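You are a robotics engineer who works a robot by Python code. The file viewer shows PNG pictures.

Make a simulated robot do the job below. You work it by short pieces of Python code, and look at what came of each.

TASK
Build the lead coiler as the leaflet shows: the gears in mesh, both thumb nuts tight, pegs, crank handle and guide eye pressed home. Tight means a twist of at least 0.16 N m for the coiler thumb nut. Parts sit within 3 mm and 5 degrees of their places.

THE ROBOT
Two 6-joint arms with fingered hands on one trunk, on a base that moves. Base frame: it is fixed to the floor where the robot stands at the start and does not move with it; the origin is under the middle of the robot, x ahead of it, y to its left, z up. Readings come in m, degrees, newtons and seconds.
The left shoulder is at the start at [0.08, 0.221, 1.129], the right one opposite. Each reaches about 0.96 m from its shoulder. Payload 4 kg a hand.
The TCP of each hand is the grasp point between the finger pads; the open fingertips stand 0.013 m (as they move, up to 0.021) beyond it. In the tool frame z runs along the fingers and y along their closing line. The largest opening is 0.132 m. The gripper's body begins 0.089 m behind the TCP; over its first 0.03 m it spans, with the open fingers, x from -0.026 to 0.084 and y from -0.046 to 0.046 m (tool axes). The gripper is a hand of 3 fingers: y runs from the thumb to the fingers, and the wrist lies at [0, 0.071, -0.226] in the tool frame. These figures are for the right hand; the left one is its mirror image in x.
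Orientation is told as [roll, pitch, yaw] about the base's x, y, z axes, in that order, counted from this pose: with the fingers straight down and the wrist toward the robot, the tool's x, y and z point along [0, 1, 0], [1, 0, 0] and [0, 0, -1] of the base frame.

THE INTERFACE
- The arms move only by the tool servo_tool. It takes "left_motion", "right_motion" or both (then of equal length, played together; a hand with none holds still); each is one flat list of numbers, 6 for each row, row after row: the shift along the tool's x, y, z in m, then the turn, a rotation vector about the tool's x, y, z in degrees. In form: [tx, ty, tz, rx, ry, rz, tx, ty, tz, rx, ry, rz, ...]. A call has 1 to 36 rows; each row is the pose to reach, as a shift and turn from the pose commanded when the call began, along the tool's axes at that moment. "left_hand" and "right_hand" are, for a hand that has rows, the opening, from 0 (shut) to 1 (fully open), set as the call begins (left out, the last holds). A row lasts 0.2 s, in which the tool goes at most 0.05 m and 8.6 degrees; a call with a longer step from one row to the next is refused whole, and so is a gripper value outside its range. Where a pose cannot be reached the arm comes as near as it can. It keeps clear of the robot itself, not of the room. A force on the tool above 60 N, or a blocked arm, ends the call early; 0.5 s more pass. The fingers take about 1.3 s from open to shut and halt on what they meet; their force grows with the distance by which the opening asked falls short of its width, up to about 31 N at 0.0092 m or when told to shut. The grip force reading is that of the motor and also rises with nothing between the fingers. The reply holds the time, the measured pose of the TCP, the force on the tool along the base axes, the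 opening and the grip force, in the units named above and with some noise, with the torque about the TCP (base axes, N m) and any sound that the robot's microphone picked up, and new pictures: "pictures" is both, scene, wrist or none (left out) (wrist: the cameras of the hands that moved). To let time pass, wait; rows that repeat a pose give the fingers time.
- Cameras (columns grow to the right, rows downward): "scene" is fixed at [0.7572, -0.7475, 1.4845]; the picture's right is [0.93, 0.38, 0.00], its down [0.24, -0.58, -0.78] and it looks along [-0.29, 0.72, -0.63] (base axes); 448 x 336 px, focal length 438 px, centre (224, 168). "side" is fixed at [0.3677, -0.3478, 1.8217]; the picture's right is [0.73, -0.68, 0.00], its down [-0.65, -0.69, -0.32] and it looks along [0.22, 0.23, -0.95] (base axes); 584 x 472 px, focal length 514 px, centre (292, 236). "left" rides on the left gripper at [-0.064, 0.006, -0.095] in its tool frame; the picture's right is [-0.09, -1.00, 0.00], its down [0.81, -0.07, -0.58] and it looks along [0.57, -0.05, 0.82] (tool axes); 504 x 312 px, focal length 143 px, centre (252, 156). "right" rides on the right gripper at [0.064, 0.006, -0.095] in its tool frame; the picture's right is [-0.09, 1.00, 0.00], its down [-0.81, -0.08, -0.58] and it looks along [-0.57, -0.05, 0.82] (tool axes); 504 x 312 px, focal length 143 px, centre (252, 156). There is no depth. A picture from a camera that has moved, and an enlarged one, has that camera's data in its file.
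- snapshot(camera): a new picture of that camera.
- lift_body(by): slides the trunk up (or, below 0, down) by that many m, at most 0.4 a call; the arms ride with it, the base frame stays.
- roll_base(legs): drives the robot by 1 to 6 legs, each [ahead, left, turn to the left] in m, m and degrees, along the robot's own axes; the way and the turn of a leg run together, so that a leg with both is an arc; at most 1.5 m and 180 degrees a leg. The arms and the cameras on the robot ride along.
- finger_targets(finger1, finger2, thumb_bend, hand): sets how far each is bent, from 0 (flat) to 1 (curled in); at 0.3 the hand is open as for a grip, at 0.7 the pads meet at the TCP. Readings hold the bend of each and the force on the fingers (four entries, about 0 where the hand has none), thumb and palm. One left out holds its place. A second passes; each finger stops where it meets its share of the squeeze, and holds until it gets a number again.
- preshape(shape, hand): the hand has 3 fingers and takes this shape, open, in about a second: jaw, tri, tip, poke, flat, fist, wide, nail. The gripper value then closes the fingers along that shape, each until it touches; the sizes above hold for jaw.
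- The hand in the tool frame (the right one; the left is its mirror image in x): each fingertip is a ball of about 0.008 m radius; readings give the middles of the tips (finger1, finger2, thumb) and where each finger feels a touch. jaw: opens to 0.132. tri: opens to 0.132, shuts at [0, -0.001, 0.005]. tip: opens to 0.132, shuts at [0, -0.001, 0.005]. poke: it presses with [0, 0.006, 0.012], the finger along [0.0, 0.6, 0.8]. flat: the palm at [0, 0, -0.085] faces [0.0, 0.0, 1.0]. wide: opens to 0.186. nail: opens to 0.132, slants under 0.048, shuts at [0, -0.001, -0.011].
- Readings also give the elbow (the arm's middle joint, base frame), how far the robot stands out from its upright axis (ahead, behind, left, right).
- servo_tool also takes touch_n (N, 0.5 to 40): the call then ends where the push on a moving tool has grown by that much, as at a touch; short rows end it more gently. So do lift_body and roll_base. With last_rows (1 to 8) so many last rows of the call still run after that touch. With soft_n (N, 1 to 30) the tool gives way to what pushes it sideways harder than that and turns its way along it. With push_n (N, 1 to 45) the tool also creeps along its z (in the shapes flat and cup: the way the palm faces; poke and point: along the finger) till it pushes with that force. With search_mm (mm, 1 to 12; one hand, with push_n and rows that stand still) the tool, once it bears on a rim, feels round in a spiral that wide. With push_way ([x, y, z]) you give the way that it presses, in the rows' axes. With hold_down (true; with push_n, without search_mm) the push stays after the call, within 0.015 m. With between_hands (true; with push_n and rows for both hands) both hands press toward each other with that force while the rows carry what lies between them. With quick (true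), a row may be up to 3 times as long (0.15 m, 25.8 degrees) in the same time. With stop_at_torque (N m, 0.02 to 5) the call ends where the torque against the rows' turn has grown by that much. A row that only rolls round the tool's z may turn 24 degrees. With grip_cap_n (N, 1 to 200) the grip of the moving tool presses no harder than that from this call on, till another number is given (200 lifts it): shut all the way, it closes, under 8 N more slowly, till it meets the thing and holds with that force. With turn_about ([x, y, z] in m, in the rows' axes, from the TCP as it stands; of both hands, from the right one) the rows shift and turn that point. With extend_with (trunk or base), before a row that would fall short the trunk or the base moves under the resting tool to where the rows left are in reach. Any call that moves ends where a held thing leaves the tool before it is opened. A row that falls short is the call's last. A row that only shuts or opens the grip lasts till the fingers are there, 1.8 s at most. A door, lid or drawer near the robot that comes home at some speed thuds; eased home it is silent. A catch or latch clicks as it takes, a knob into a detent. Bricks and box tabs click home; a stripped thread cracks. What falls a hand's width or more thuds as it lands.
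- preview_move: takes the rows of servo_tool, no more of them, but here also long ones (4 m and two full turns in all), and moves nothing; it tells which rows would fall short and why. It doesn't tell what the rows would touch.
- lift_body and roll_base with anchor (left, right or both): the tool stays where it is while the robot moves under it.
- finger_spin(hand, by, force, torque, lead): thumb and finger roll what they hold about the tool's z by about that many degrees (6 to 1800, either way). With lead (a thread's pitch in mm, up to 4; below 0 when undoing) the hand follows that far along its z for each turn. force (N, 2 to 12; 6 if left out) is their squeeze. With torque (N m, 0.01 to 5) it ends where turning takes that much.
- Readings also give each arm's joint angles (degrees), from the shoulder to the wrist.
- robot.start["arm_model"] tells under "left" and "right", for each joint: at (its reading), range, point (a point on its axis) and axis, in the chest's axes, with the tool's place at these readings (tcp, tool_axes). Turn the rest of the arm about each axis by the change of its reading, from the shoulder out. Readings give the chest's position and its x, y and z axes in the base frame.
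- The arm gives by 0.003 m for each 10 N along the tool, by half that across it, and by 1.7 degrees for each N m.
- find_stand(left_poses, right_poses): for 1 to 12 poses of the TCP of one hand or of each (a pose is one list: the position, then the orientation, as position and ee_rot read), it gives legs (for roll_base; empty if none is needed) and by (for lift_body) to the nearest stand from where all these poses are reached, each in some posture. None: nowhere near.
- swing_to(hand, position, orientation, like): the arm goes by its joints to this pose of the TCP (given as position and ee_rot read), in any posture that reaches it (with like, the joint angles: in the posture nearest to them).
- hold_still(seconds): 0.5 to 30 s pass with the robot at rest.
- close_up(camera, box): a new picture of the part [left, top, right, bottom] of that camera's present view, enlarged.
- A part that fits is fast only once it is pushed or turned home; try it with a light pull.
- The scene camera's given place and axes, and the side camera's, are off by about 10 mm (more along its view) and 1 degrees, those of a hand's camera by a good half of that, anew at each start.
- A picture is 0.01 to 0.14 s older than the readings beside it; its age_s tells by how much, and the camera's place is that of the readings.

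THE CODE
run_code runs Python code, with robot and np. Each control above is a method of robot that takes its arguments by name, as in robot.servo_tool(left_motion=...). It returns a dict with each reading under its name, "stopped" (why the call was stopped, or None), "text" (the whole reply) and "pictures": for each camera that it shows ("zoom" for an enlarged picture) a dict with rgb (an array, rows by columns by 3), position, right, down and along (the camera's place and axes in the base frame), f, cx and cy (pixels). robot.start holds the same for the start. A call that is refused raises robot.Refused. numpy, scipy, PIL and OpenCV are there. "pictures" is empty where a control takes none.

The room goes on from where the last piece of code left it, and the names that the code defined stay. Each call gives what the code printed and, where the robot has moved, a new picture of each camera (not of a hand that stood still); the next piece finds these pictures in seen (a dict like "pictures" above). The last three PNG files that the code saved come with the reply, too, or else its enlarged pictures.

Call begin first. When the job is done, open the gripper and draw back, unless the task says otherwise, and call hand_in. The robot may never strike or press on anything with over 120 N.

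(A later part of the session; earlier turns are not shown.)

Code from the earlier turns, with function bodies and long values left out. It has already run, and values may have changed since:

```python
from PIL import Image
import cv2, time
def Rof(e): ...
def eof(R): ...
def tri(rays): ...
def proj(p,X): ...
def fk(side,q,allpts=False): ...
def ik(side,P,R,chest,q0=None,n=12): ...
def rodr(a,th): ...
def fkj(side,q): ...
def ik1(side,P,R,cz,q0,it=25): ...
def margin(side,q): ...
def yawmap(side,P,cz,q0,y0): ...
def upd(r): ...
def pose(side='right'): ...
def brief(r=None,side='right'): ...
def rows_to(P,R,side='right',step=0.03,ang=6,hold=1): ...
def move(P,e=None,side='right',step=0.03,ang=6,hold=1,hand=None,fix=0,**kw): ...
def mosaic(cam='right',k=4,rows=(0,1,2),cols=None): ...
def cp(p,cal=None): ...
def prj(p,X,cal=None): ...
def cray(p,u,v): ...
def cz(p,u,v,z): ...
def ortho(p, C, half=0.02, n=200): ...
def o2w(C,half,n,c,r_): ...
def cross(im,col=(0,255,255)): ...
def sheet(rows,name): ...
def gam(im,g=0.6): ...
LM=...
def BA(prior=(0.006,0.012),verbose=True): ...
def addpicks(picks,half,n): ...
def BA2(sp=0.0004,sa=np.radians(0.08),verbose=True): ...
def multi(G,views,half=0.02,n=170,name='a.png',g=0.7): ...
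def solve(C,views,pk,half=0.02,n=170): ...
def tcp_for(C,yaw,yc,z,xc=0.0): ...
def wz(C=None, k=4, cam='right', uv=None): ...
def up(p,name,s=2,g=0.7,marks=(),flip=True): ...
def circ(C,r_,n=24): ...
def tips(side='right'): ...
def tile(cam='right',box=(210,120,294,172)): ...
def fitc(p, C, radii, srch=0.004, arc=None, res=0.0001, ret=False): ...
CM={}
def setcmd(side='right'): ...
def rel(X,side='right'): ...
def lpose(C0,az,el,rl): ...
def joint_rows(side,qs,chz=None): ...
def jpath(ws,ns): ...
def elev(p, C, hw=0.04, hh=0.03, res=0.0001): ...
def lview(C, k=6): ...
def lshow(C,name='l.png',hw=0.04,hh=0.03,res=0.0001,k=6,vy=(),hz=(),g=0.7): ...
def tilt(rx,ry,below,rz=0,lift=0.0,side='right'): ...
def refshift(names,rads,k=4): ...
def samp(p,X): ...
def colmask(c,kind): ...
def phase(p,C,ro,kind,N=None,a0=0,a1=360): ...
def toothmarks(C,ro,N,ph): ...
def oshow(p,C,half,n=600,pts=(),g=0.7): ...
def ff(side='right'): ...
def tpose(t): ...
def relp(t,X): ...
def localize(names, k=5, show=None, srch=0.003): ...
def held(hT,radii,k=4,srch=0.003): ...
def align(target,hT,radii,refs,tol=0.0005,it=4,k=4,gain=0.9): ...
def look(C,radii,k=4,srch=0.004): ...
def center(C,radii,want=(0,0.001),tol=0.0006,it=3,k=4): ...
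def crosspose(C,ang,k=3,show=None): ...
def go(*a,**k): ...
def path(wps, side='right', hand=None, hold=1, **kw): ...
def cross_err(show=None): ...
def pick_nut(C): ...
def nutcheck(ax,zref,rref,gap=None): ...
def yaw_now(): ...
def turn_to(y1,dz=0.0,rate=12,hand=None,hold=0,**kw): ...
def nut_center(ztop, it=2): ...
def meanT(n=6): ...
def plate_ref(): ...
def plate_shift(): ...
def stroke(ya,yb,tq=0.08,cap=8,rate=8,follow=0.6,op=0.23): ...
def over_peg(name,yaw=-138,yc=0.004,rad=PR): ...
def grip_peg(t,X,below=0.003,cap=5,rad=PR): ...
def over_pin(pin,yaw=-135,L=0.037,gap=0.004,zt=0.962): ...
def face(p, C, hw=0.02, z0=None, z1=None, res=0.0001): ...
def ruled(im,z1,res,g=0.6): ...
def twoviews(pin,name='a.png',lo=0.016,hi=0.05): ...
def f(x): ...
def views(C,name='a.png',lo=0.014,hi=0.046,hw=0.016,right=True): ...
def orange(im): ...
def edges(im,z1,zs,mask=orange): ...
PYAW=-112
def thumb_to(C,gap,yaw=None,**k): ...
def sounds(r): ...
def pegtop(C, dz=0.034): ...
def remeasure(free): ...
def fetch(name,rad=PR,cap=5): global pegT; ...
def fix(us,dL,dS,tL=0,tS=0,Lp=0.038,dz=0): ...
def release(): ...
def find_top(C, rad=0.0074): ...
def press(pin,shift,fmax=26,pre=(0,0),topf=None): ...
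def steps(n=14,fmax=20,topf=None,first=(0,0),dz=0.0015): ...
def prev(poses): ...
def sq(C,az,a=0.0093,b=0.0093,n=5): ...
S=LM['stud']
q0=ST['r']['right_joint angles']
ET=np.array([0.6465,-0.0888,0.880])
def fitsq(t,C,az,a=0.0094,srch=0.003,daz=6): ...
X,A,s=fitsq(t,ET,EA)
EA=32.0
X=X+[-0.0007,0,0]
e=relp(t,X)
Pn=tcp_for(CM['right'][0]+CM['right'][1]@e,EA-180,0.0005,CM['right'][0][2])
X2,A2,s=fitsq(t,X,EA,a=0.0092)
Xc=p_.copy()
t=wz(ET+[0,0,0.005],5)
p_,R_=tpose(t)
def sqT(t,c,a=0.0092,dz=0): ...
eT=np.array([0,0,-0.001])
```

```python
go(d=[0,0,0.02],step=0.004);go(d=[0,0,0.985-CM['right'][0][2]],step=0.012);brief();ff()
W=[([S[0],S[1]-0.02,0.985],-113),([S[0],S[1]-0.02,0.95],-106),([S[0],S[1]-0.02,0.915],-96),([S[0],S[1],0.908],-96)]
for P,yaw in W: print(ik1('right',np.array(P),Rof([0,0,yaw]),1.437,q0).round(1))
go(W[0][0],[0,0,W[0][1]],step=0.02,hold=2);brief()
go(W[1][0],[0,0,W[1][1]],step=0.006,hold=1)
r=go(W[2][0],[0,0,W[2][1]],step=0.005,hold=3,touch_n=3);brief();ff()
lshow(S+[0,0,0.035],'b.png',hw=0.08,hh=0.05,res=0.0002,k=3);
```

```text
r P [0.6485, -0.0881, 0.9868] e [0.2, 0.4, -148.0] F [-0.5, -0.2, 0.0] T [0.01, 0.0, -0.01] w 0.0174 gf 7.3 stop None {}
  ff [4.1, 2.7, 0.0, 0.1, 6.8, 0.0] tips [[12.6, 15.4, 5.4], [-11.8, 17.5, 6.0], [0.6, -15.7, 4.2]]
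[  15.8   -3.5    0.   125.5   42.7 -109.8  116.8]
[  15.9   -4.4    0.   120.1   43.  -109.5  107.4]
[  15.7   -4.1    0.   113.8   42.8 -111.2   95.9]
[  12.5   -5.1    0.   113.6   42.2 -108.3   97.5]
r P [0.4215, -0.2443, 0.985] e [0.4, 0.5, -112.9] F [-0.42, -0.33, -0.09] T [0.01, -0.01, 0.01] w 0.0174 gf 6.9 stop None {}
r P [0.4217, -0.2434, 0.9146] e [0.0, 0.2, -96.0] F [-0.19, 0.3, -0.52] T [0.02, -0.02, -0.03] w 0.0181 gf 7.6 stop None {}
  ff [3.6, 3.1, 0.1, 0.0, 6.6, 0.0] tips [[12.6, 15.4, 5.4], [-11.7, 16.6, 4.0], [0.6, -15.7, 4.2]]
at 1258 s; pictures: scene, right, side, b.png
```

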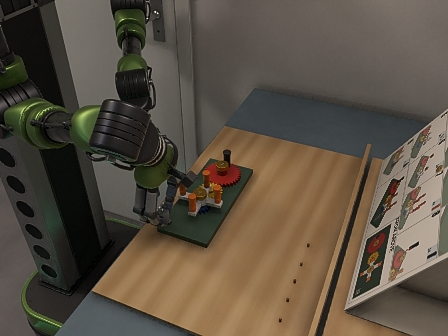

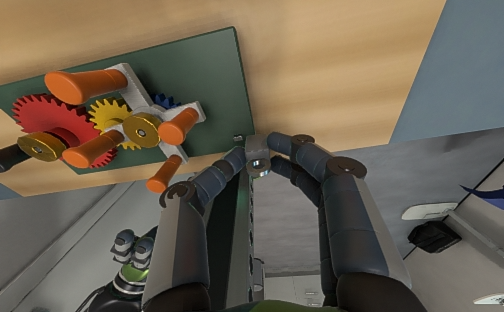

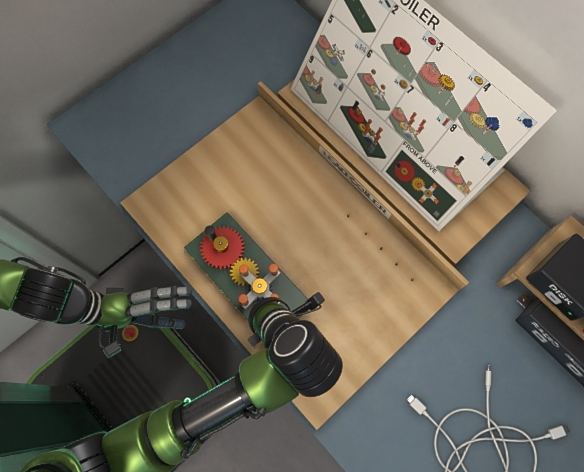

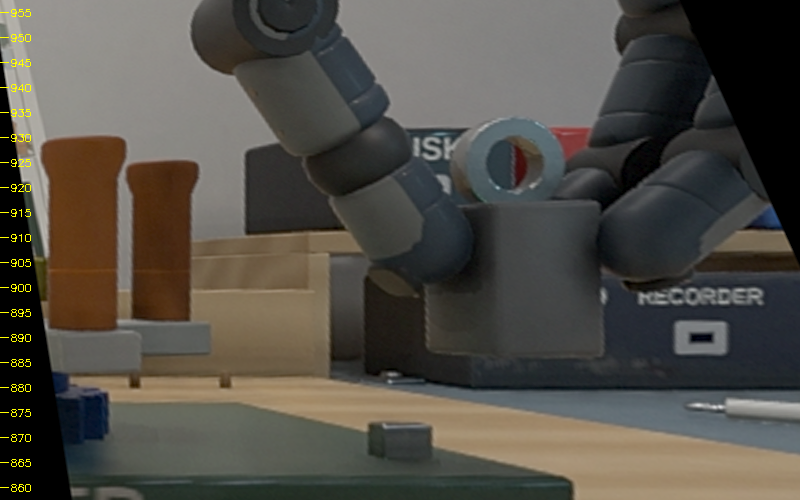

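```python
r=go([S[0],S[1]+0.0005,0.905],step=0.003,hold=4,touch_n=3);brief()
def eviews(name='a.png'):
    return views(S,name,lo=0.02,hi=0.042,hw=0.02)
raw,us=eviews();print(us)
lshow(S+[0,0.02,0.035],'b.png',hw=0.08,hh=0.05,res=0.0002,k=3);
```

```text
r P [0.4223, -0.224, 0.905] e [0.1, 0.2, -96.0] F [0.04, 0.24, 0.08] T [0.02, 0.02, 0.03] w 0.0181 gf 7.6 stop None {}
[array([-0.5957, -0.8032]), array([0.8432, 0.5375]), array([0.1356, 0.9908])]
at 1260 s; pictures: scene, right, side, a.png, b.png
```

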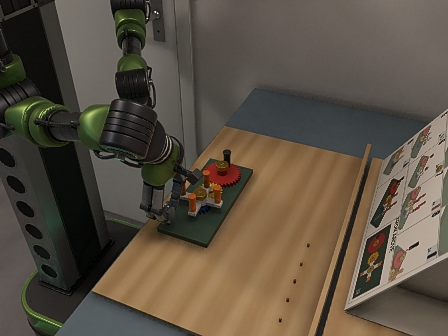

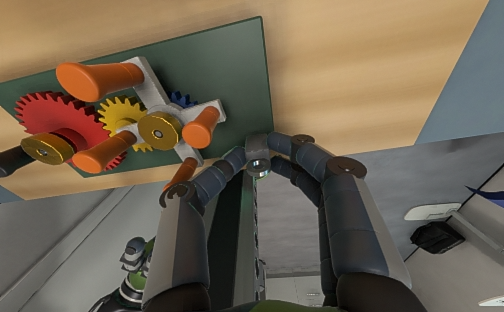

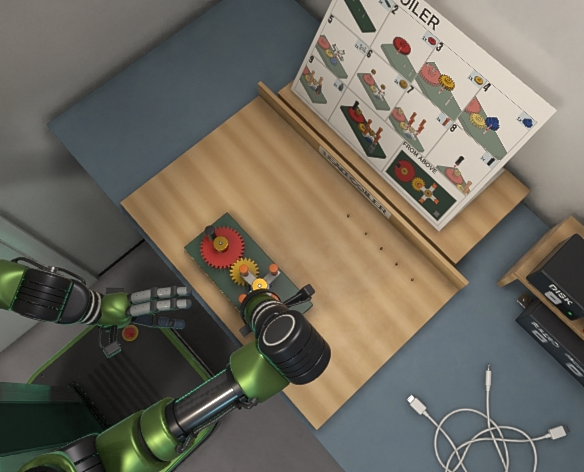

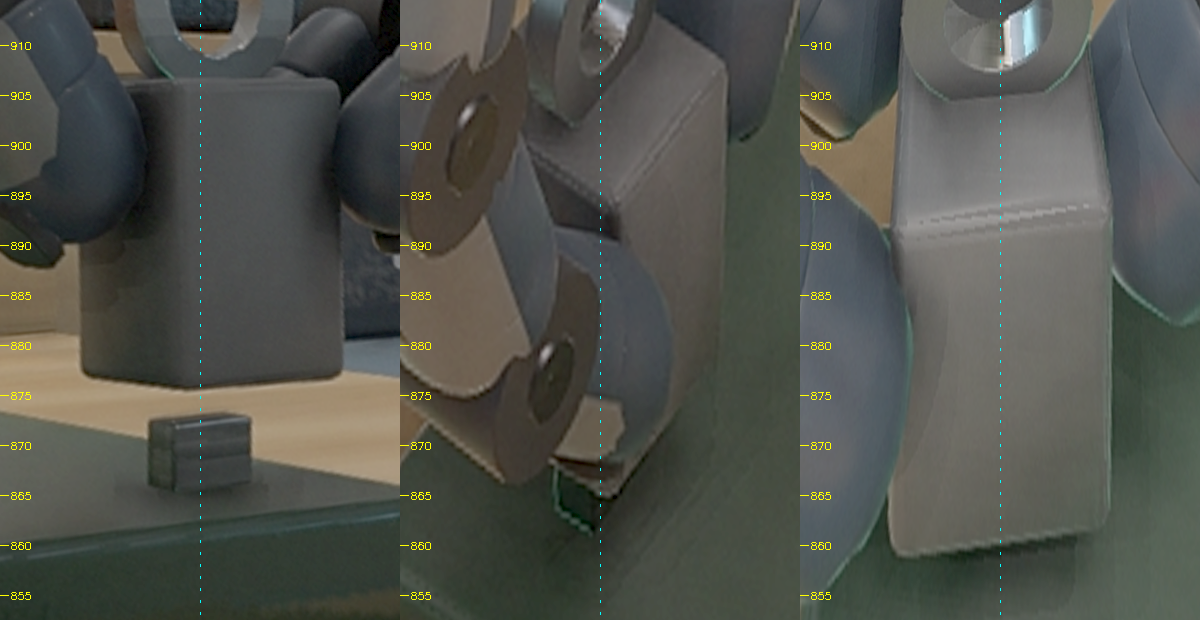

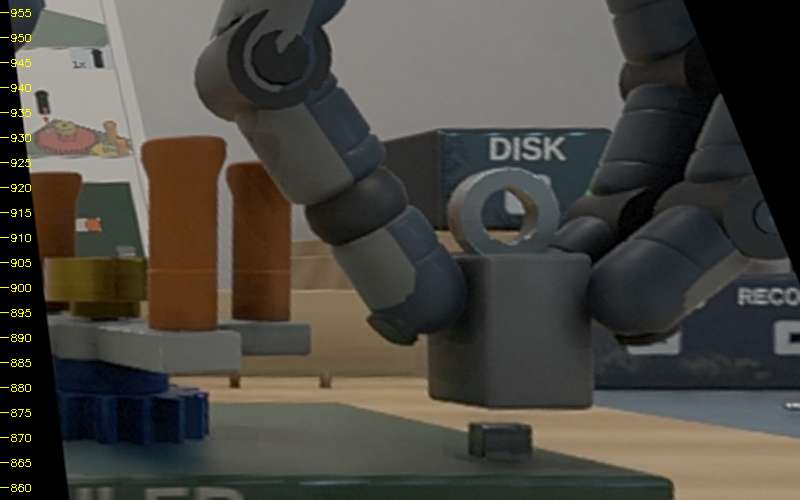

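```python
t=wz(S+[0,0,0.02],5)
def grid(im,C,half):
    n=im.shape[0]
    return im
ims=[]
for z in [0.9063,0.8765]:
    C=np.array([S[0],S[1],z]);ims.append(oshow(t,C,0.016,640,pts=[sq(C,88.85,0.0095,0.0095)]))
sheet([ims],'a.png')
t2=wz(np.array([0.47,-0.23,0.8657]),3)
C=np.array([0.47,-0.225,0.8657])
Image.fromarray(oshow(t2,C,0.05,800)).save('b.png')
sh=localize(['nutB'])
print(tpose(t))
```

```text
nutB [-0.4 -0.5  0. ] 0.74
  frame shift [-0.42 -0.35 -0.15]
(array([ 0.4204, -0.2235,  0.9034]), array([[ 0.9945, -0.1048,  0.0023],
       [-0.1048, -0.9945,  0.0039],
       [ 0.0019, -0.004 , -0.9999]]))
at 1260 s; pictures: a.png, b.png
```

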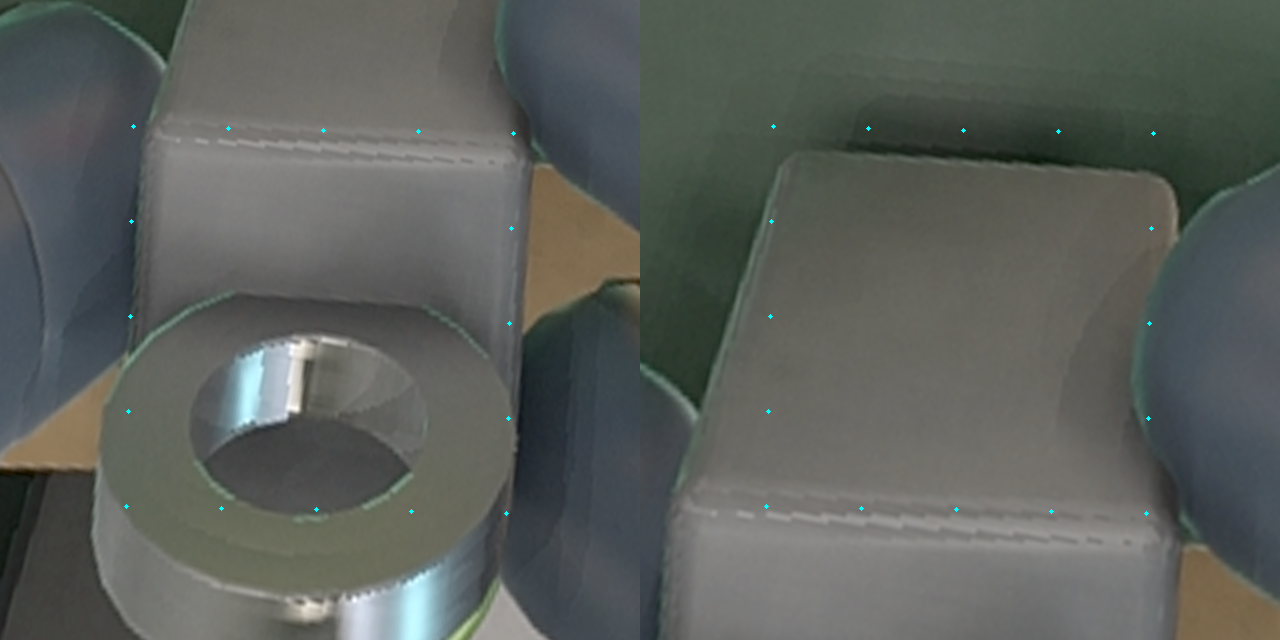

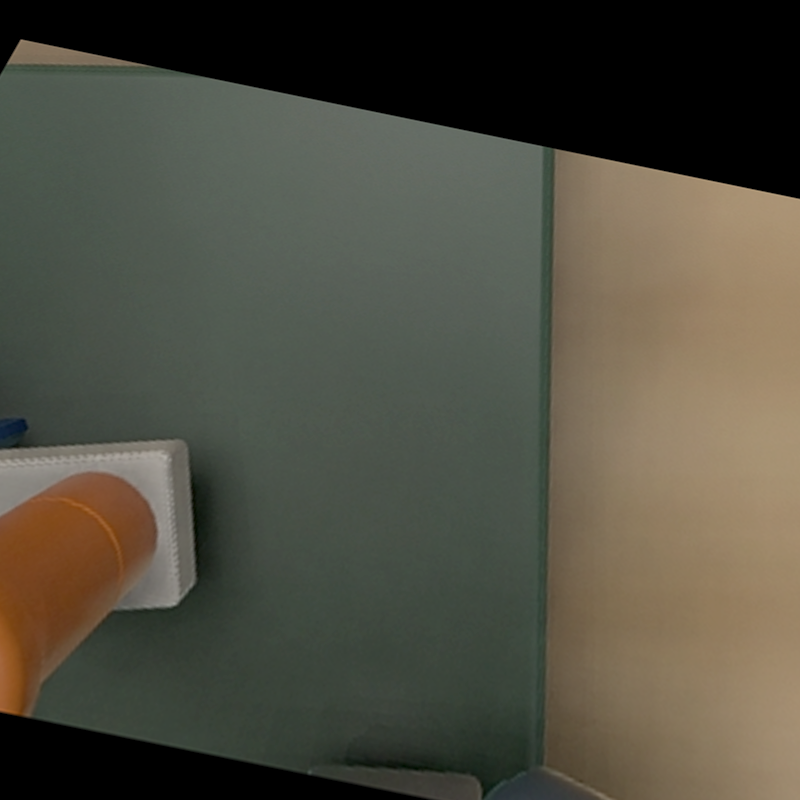

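```python
r=go(CM['right'][0]+[0.0011,0.0007,-0.002],[0,0,-93.4],hold=4);brief()
raw,us=eviews()
def eortho(zb):
    ims=[]
    t=wz(S+[0,0,0.02],5);p_,R_=tpose(t);off=p_-CM['right'][0];print('reading-cmd',(off*1000).round(1))
    for z in [zb+0.03,zb]:
        C=np.array([S[0],S[1],z])+off;ims.append(oshow(t,C,0.016,480,pts=[sq(C,88.85,0.0098,0.0098)]))
    sheet([ims],'b.png')
eortho(0.8745)
```

```text
r P [0.4233, -0.2228, 0.9037] e [0.2, 0.2, -93.7] F [-0.1, -0.15, -0.12] T [-0.04, 0.0, 0.05] w 0.0173 gf 7.6 stop None {}
reading-cmd [ 0.8 -0.7  0.7]
at 1261 s; pictures: scene, side, a.png, b.png
```

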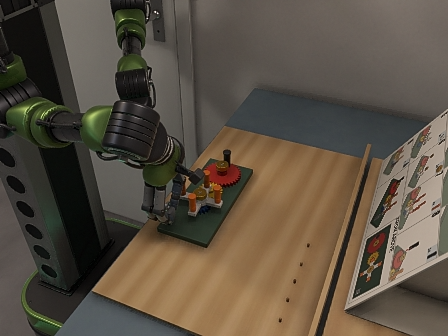

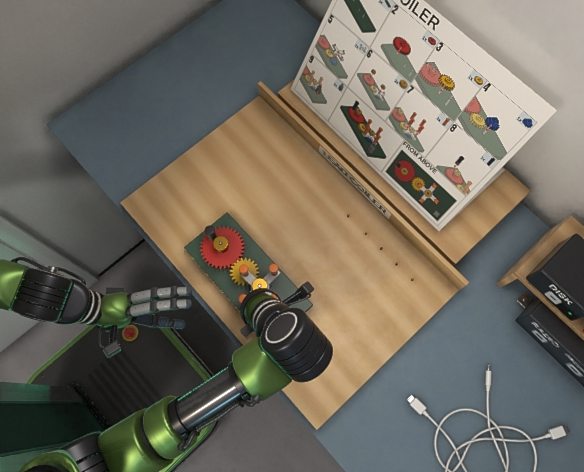

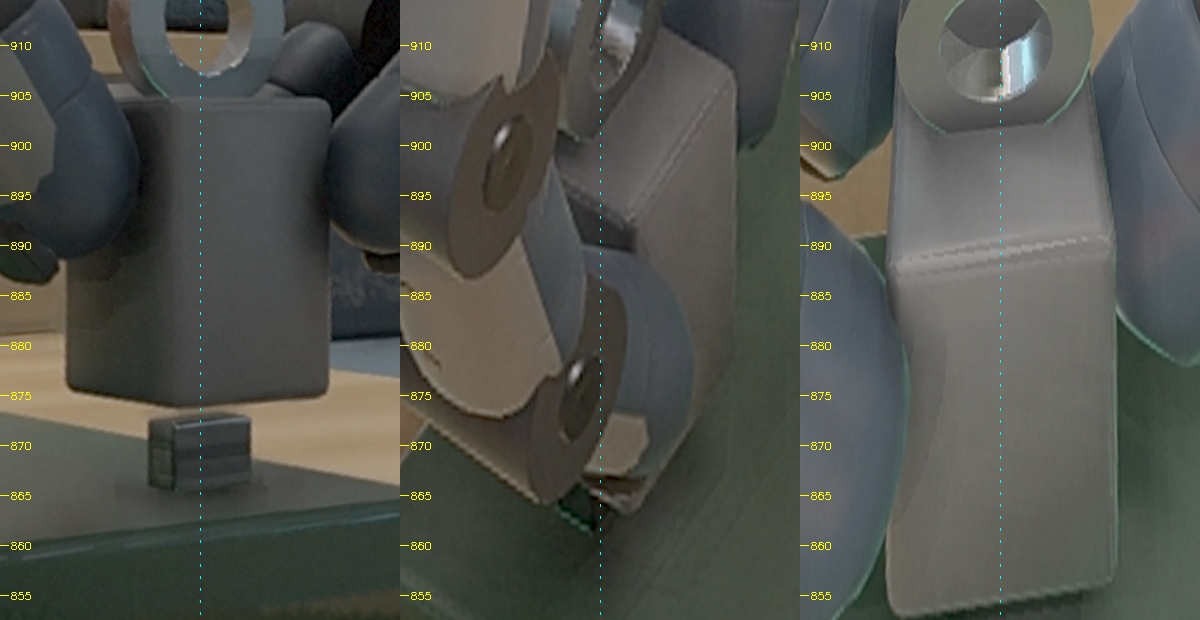

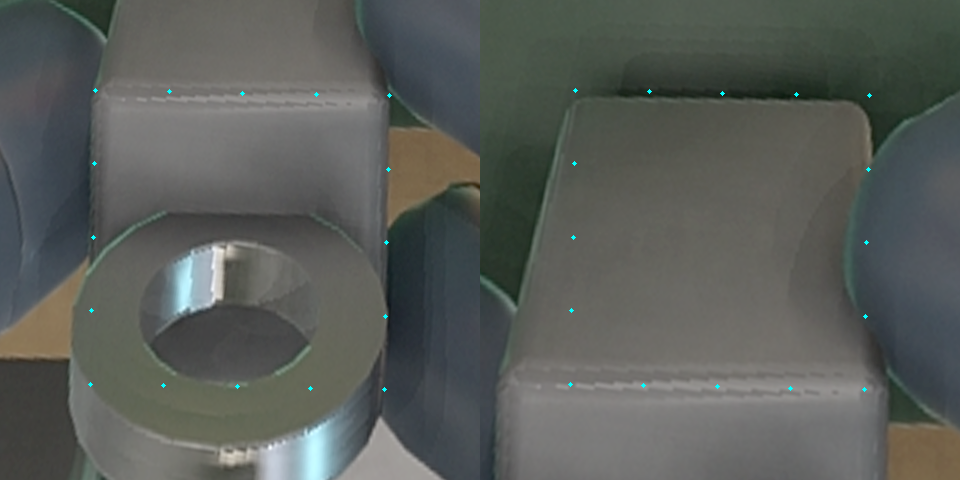

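```python
r=go(d=[-0.0001,0,-0.007],step=0.0005,touch_n=2.5,hold=2);brief();ff()
raw,us=eviews()
lshow(S+[0,0.02,0.035],'b.png',hw=0.08,hh=0.05,res=0.0002,k=3);
```

```text
r P [0.423, -0.224, 0.8961] e [0.2, 0.2, -93.7] F [0.17, -0.03, -0.02] T [0.0, 0.01, -0.01] w 0.0171 gf 7.2 stop None {}
  ff [3.7, 2.8, 0.1, 0.0, 6.6, 0.0] tips [[12.6, 15.4, 5.4], [-12.1, 16.8, 5.5], [0.6, -15.7, 4.2]]
at 1265 s; pictures: scene, right, side, a.png, b.png
```

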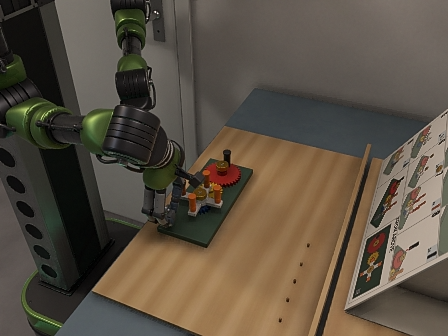

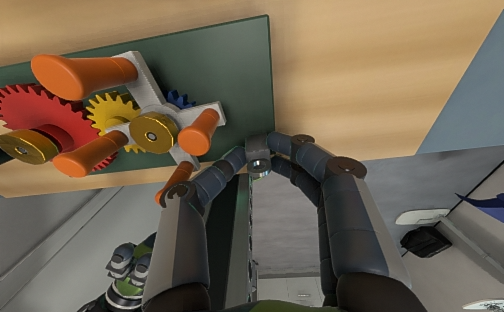

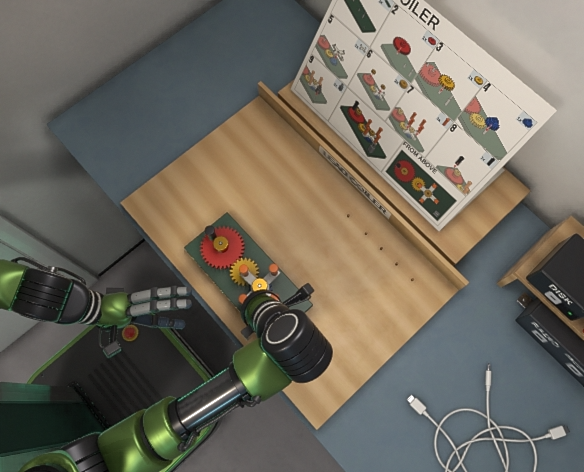

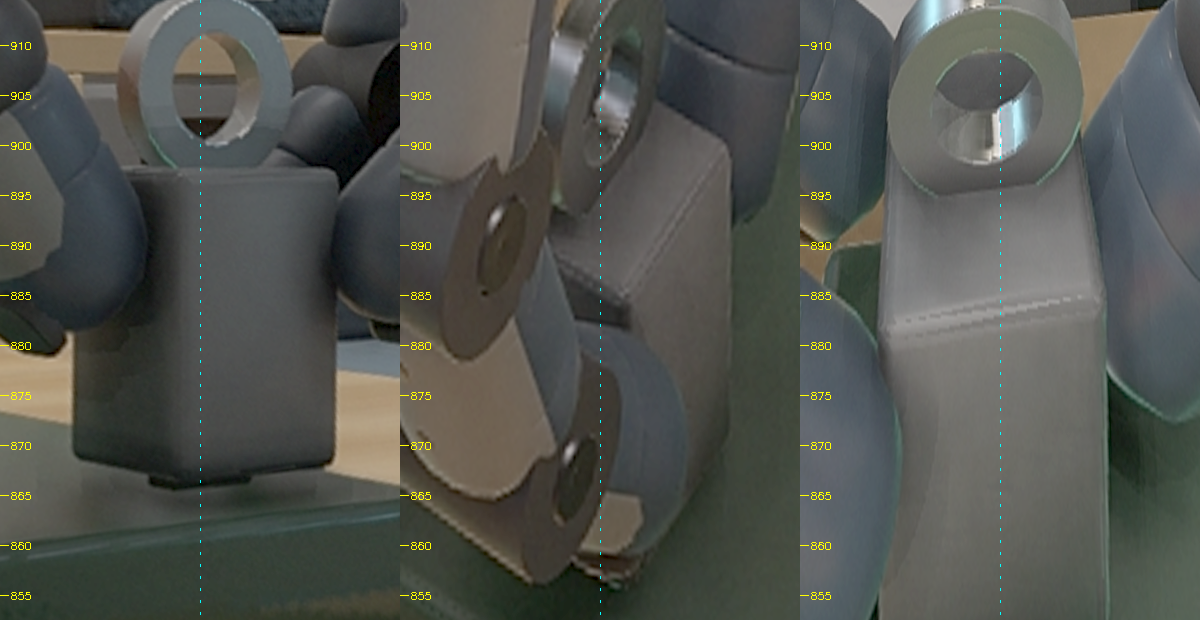

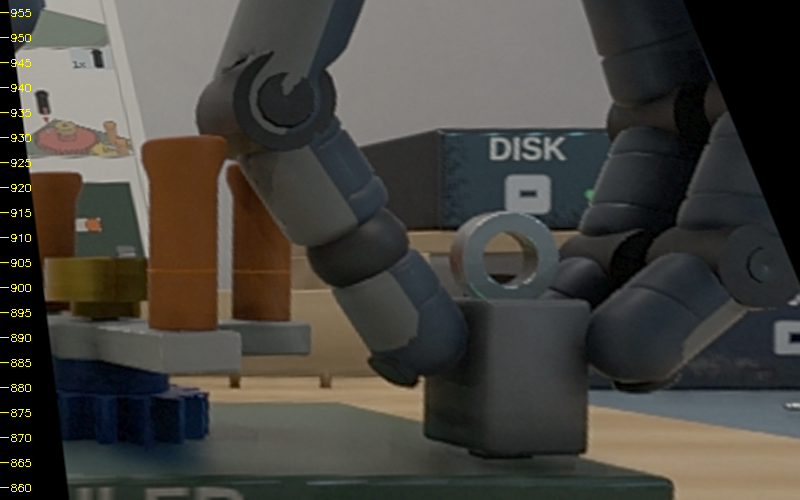

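```python
for i in range(6):
    r=go(d=[0,0,-0.001],step=0.0005,hold=2);F=r['right_mean force'];print(F,r['right_wrist_torque'],sounds(r),r['right_finger forces'])
    if sounds(r) or F[2]>5: break
raw,us=eviews()
lshow(S+[0,0.02,0.035],'b.png',hw=0.08,hh=0.05,res=0.0002,k=3);
```

```text
[-0.28, -0.6, -0.23] [-0.03, 0.0, -0.02] [] [4.2, 3.1, 0.0, 0.0, 6.3, 0.0]
[-0.29, -0.66, 0.59] [-0.03, 0.0, -0.02] [] [4.0, 2.9, 0.1, 0.0, 6.5, 0.0]
['heard: snap']
[0.46, -0.33, 2.7] [0.02, 0.01, 0.0] ['heard: snap'] [4.5, 3.1, 0.0, 0.0, 6.7, 0.0]
at 1268 s; pictures: scene, side, a.png, b.png
```

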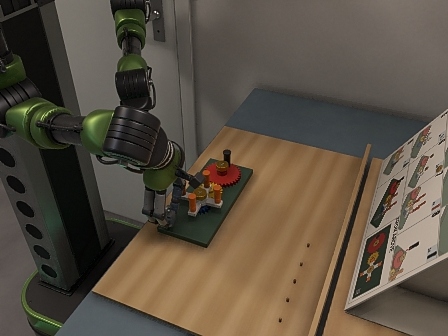

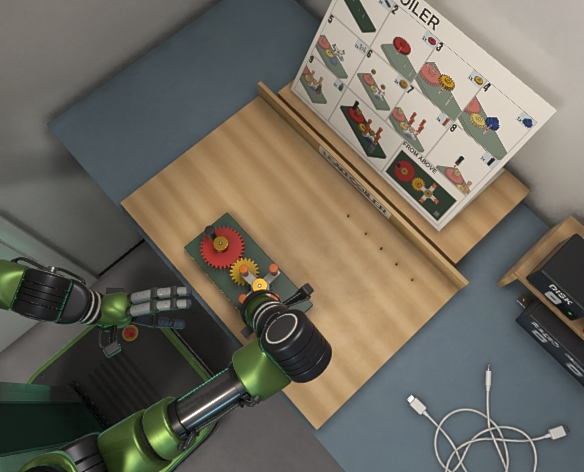

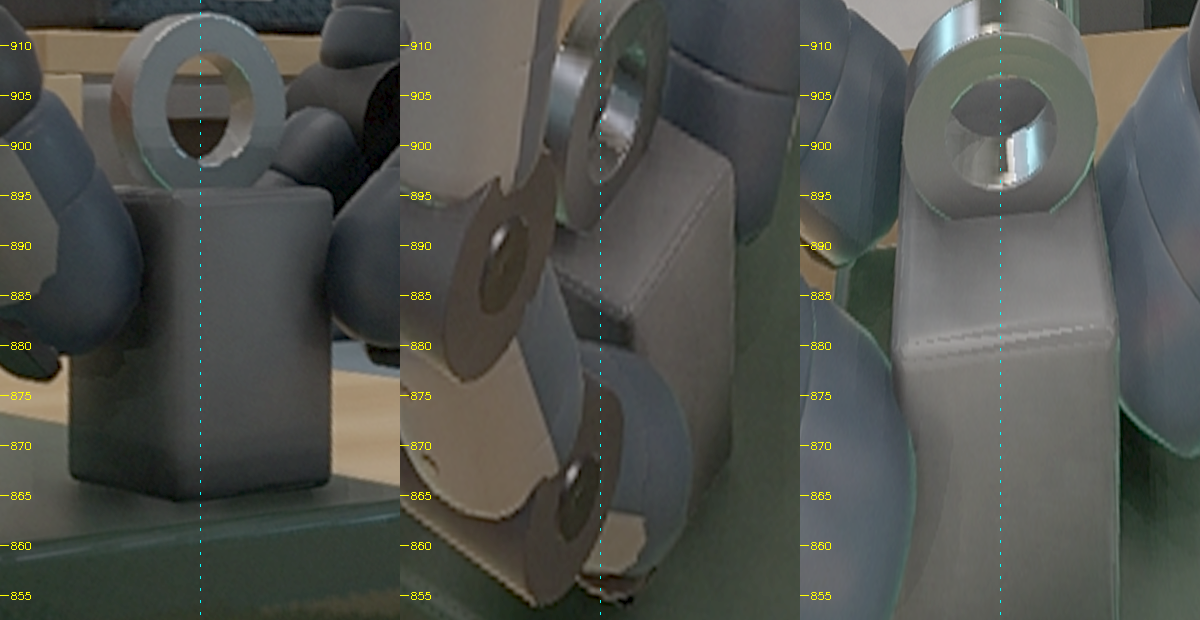

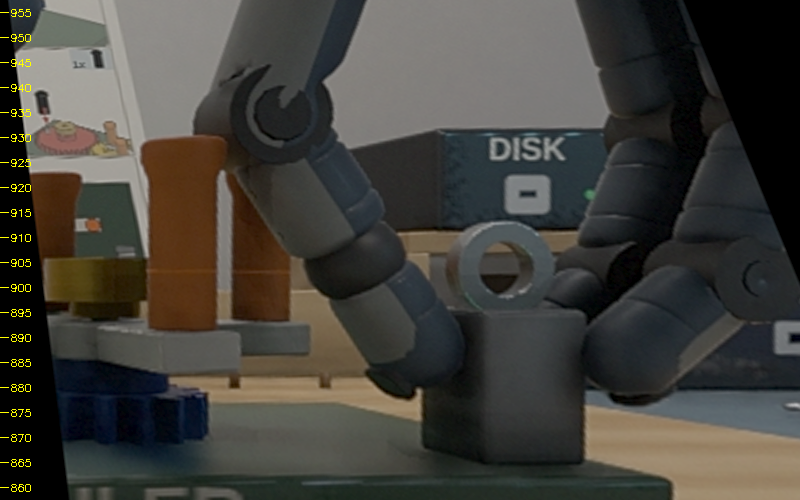

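```python
for i in range(2):
    r=go(d=[0,0,-0.0008],step=0.0004,hold=2);F=r['right_mean force'];print('push',F,sounds(r))
    if F[2]>6: break
for i in range(9):
    r=go(d=[0,0,0.0007],step=0.0004,hold=2);F=r['right_mean force'];print('pull',F,sounds(r))
    if F[2]<-1.8: break
raw,us=eviews()
```

```text
push [0.2, 0.11, 3.9] []
OFF by [ 0.5149 -0.5379  3.1   ]
push [0.01, -1.48, 5.41] []
pull [0.24, -1.08, 5.63] []
pull [0.25, -1.35, 4.33] []
pull [0.43, -0.34, 1.9] []
pull [1.28, -0.59, 1.58] []
pull [0.41, 0.83, -0.22] []
pull [0.95, -0.48, -2.85] []
at 1275 s; pictures: scene, side, a.png
```

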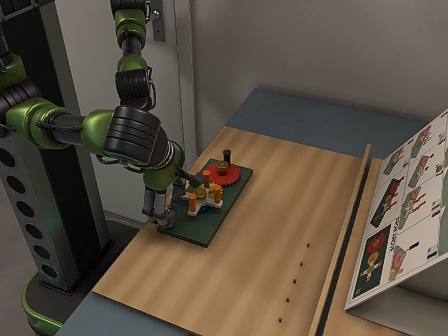

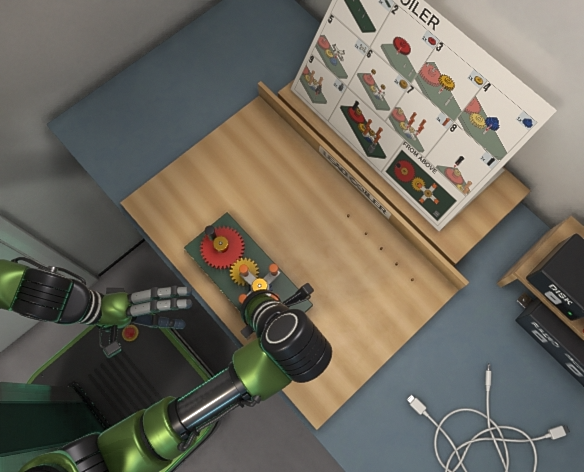

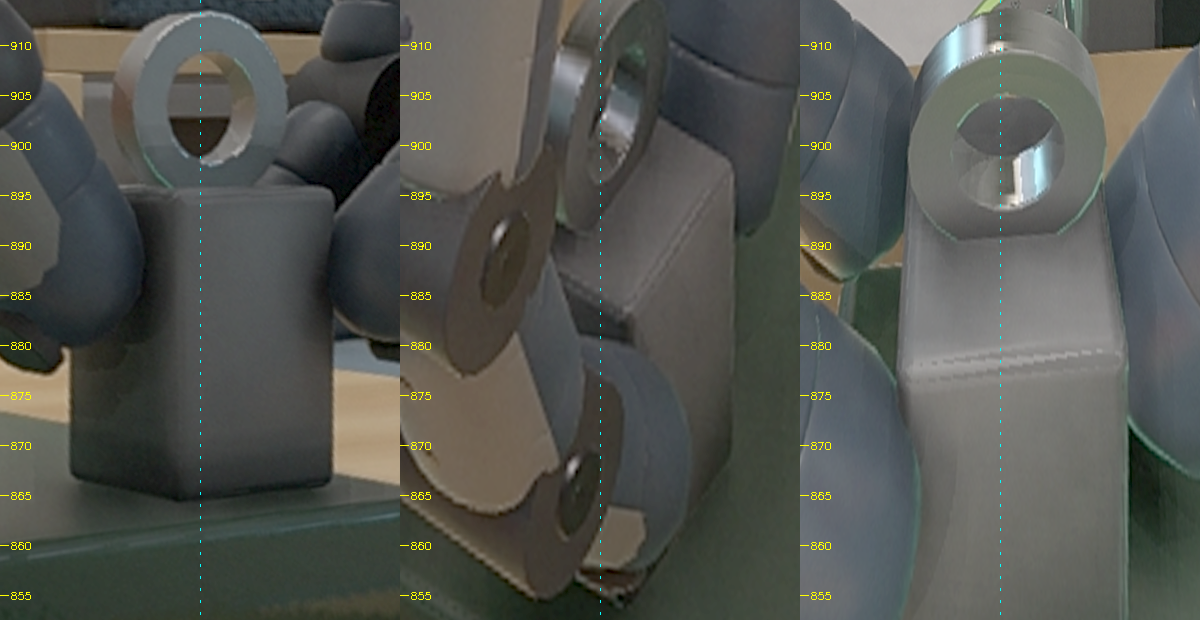

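```python
go(d=[0,0,-0.0009],step=0.0005,hold=1)
go(hand=0.18,hold=4);brief();ff()
go(d=[0,0,0.936-CM['right'][0][2]],step=0.004,hold=1);brief()
go([S[0],S[1]-0.005,0.955],[0,0,-106],step=0.006)
go([S[0],S[1]-0.005,0.985],[0,0,-115],step=0.008,hold=2);brief()
lshow([0.46,-0.175,0.895],'a.png',hw=0.085,hh=0.045,res=0.00015,k=3);
lshow(LM['pX'],'b.png',hw=0.025,hh=0.02,res=0.00005,k=6);
```

```text
r P [0.422, -0.2238, 0.8941] e [0.2, 0.3, -93.7] F [-0.06, 0.13, -0.12] T [-0.01, -0.02, 0.02] w 0.0227 gf 0.0 stop None {}
  ff [0.1, 0.0, 0.0, 0.0, 0.2, 0.1] tips [[11.5, 19.7, 5.5], [-12.0, 19.3, 5.5], [0.1, -19.8, 4.2]]
r P [0.4237, -0.2224, 0.9362] e [0.2, 0.2, -93.7] F [-0.4, -0.2, -0.9] T [0.01, -0.03, 0.02] w 0.0236 gf 0.1 stop None {}
r P [0.4219, -0.2293, 0.9844] e [0.1, 0.2, -115.1] F [-0.09, 0.04, -0.3] T [0.02, -0.05, -0.05] w 0.0236 gf 0.0 stop None {}
at 1283 s; pictures: scene, right, side, a.png, b.png
```

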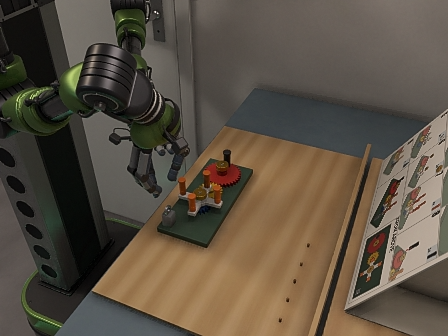

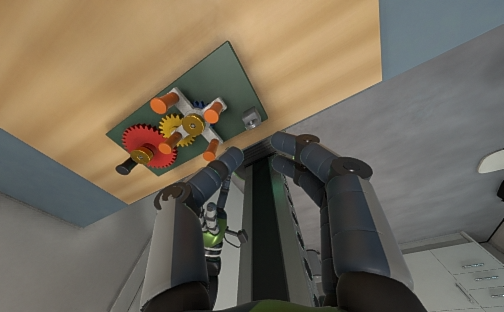

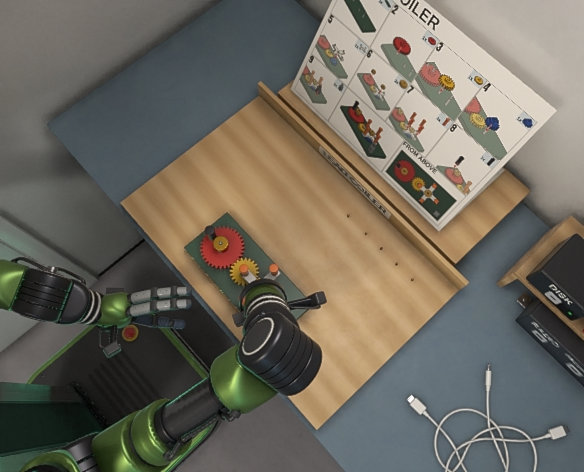

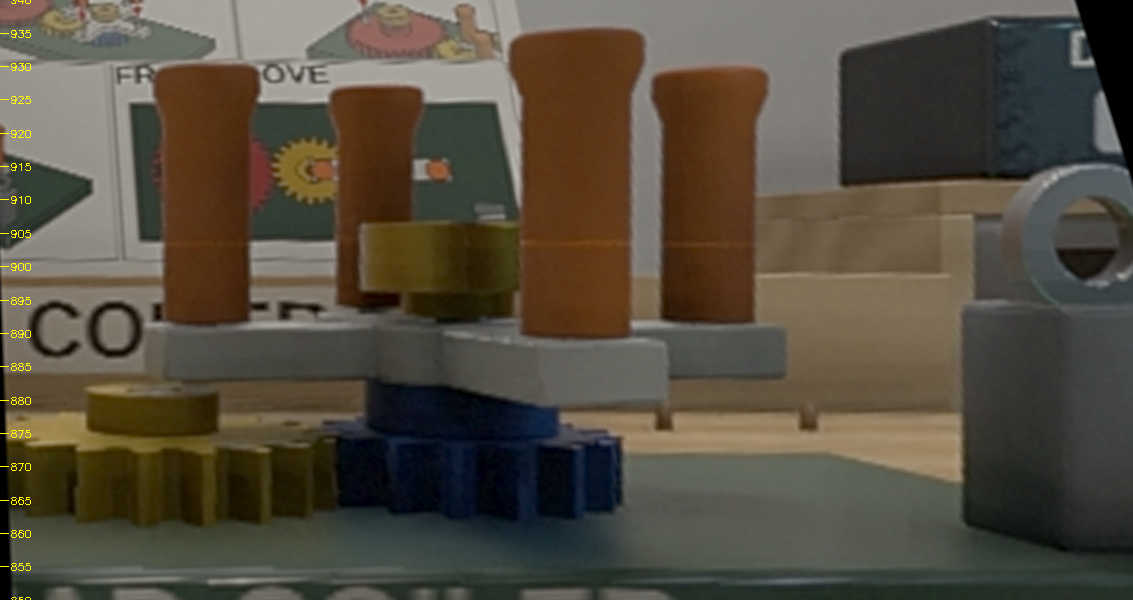

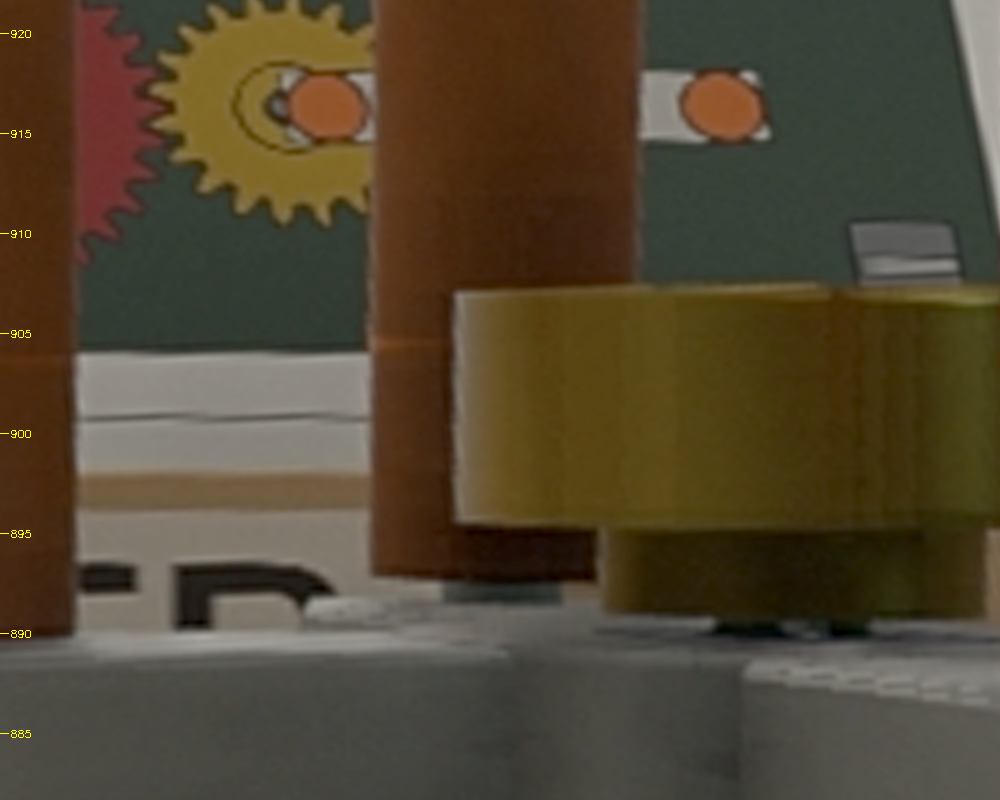

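```python
go([0.468,-0.175,0.975],[0,0,-125],hand=0.73,hold=4,step=0.02)
sh=localize(['nutB'])
tops={}
for n in ['pX','pY','pXm','pYm']:
    C=LM[n].copy();C[2]=0.9297
    t=wz(C,5);X,s=fitc(t,C+sh,[0.0074],srch=0.004,ret=True);X=X-sh;tops[n]=X
    print(n,X,round(s,2),'angle',np.degrees(np.arctan2(*(X-LM['nutB'])[[1,0]])).round(1),'r',np.linalg.norm((X-LM['nutB'])[:2]).round(4))
top=tops['pX']+[0,0,0.001]
thumb_to(top,0.02,step=0.015,hold=1);r=thumb_to(top,0.004,step=0.004,hold=3,touch_n=2);brief()
raw,us=views(LM['pX'],hi=0.05)
```

```text
nutB [-0.3  0.7  0. ] 0.75
  frame shift [-0.18  0.56  0.27]
pX [ 0.4952 -0.1556  0.9297] 0.68 angle 2.7 r 0.0369
pY [ 0.4563 -0.1197  0.9297] 0.62 angle 93.0 r 0.0377
pXm [ 0.4197 -0.1591  0.9297] 0.58 angle -177.5 r 0.0386
pYm [ 0.4593 -0.1955  0.9297] 0.69 angle -88.5 r 0.0381
r P [0.4757, -0.2085, 0.9494] e [0.1, 0.3, -112.3] F [-0.19, -0.12, 0.06] T [-0.03, 0.01, 0.02] w 0.0976 gf 0.0 stop None {}
at 1287 s; pictures: scene, right, side, a.png
```

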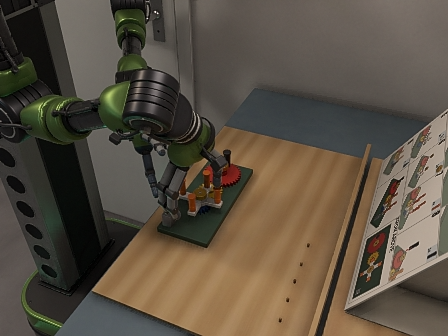

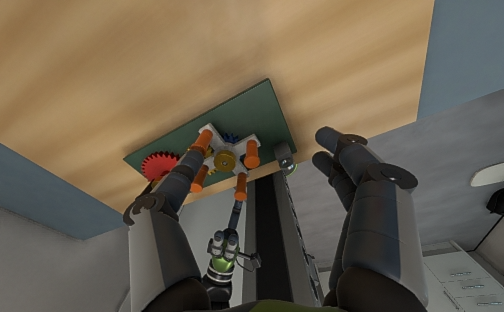

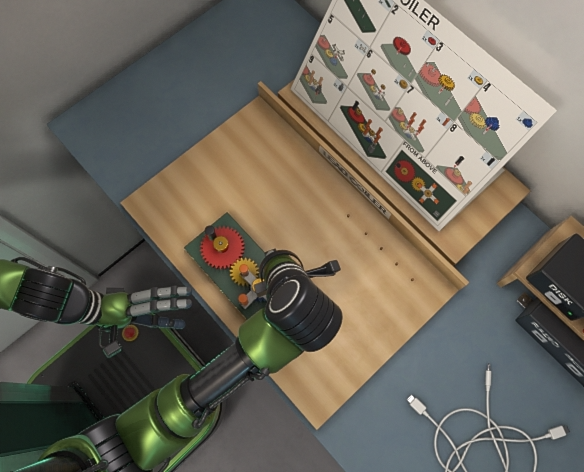

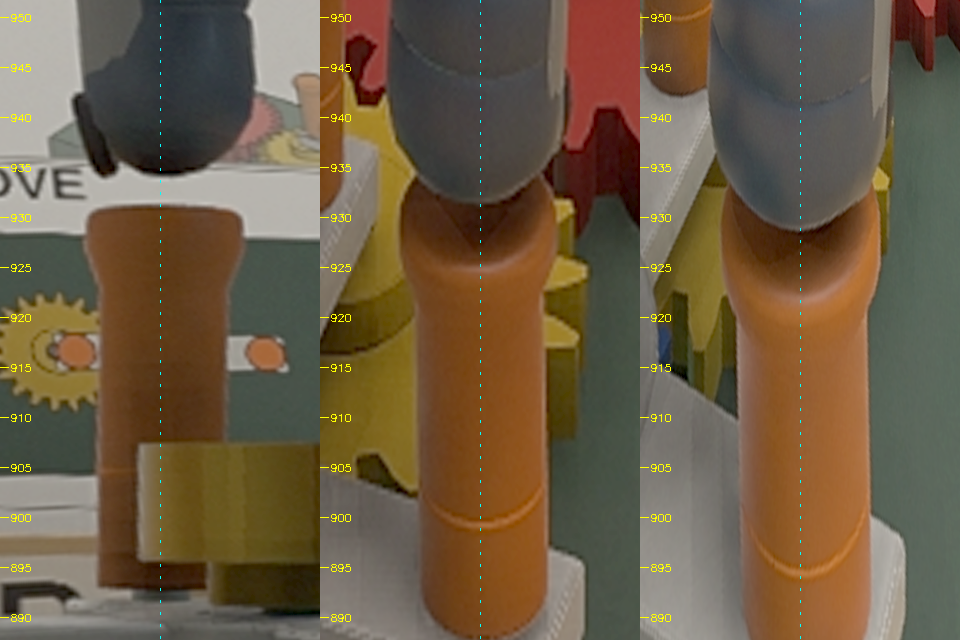

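```python
r=go(d=[0,0,-0.008],step=0.0005,touch_n=2);brief()
ims=[]
def gapv():
    im,u=face(lview(LM['pX'],6),LM['pX'],0.012,0.884,0.908,0.0001);return ruled(gam(im),0.908,0.0001)
ims.append(gapv())
for i in range(9):
    r=go(d=[0.0003 if i<3 else 0,0,-0.0012],step=0.0004,hold=2);F=r['right_mean force'];print(F,pegtop(LM['pX']),sounds(r));ims.append(gapv())
    if F[2]>11: break
while len(ims)<10: ims.append(ims[0]*0)
sheet([ims[:5],ims[5:]],'a.png')
```

```text
STOP: stopped in row 16 (right hand): the force on the tool changed by as much as was asked; the commanded pose now lies on the row's line, as far along as the tool got
r P [0.476, -0.2094, 0.9434] e [0.2, 0.6, -112.3] F [0.6, -0.4, 2.6] T [0.14, -0.11, -0.01] w 0.0973 gf 0.1 stop stopped in row 16 (right hand): the force on the tool changed by as much as was asked; the commanded pose now lies on the row's line, as far along as the tool got {}
[0.95, 0.53, 2.71] 929.5 []
[0.09, 0.61, 3.92] 929.0 []
OFF by [-0.2  2.4  2.9]
[0.33, 0.59, 4.45] 929.0 []
OFF by [-0.3  1.5  3. ]
[0.6, 1.08, 6.6] 928.5 []
OFF by [-0.2  2.   3.9]
[0.85, 1.33, 7.71] 928.4 []
OFF by [0.6 2.2 3.7]
[0.66, 1.14, 8.7] 928.4 []
OFF by [0.7 2.5 4.8]
[1.02, 1.13, 11.44] 928.1 []
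at 1300 s; pictures: scene, right, side, a.png
```

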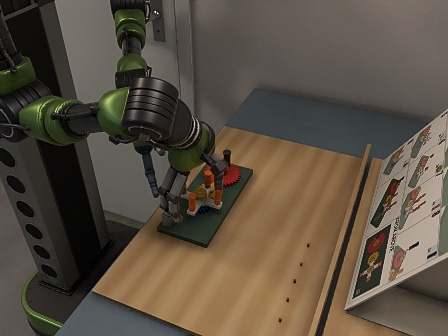

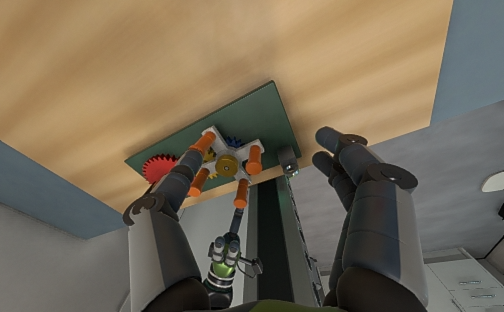

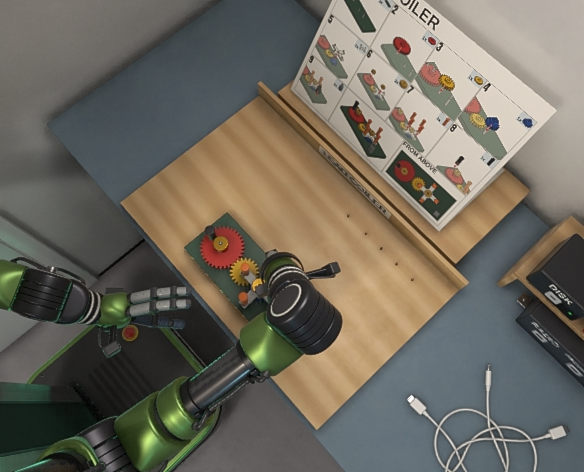

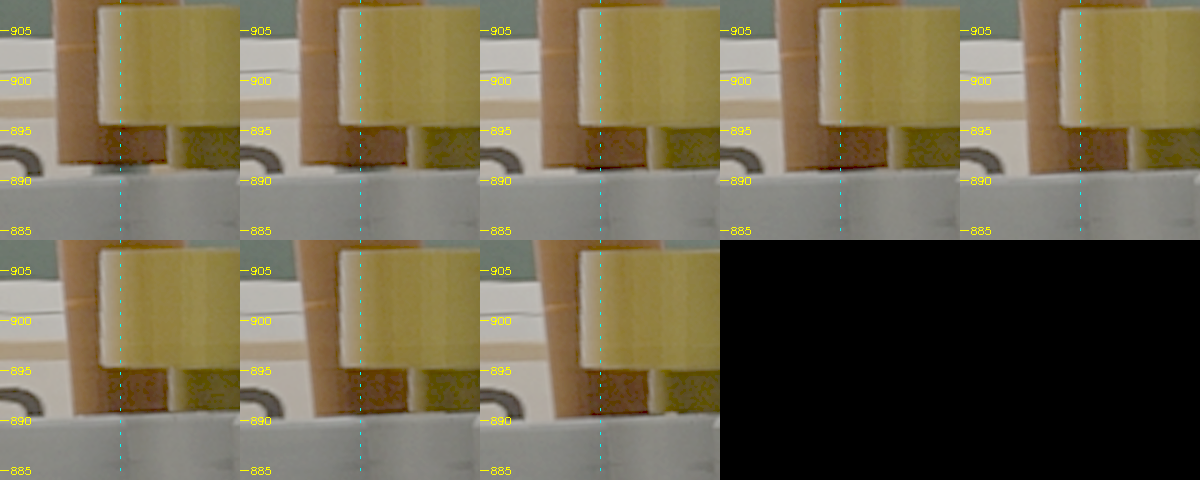

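```python
r=go(d=[0,0,0.016],step=0.001,hold=2);print(sounds(r));setcmd();CM['right']=(CM['right'][0],Rof([0,0,PYAW]))
ims=[gapv()];print([pegtop(LM[n]) for n in ['pX','pY','pXm','pYm']])
go(d=[0,0,0.02],step=0.006)
for i in range(3):
    upd(robot.hold_still(seconds=5));ims.append(gapv());print([pegtop(LM[n]) for n in ['pX','pY','pXm','pYm']])
sheet([ims],'a.png')
lshow([0.46,-0.16,0.905],'b.png',hw=0.06,hh=0.035,k=4);
```

```text
[]
[np.float64(929.5), np.float64(929.7), np.float64(929.9), np.float64(929.8)]
[np.float64(929.6), np.float64(929.8), np.float64(930.0), np.float64(929.9)]
[np.float64(929.6), np.float64(929.8), np.float64(930.0), np.float64(929.9)]
[np.float64(929.6), np.float64(929.8), np.float64(930.0), np.float64(929.9)]
at 1320 s; pictures: scene, right, side, a.png, b.png
```

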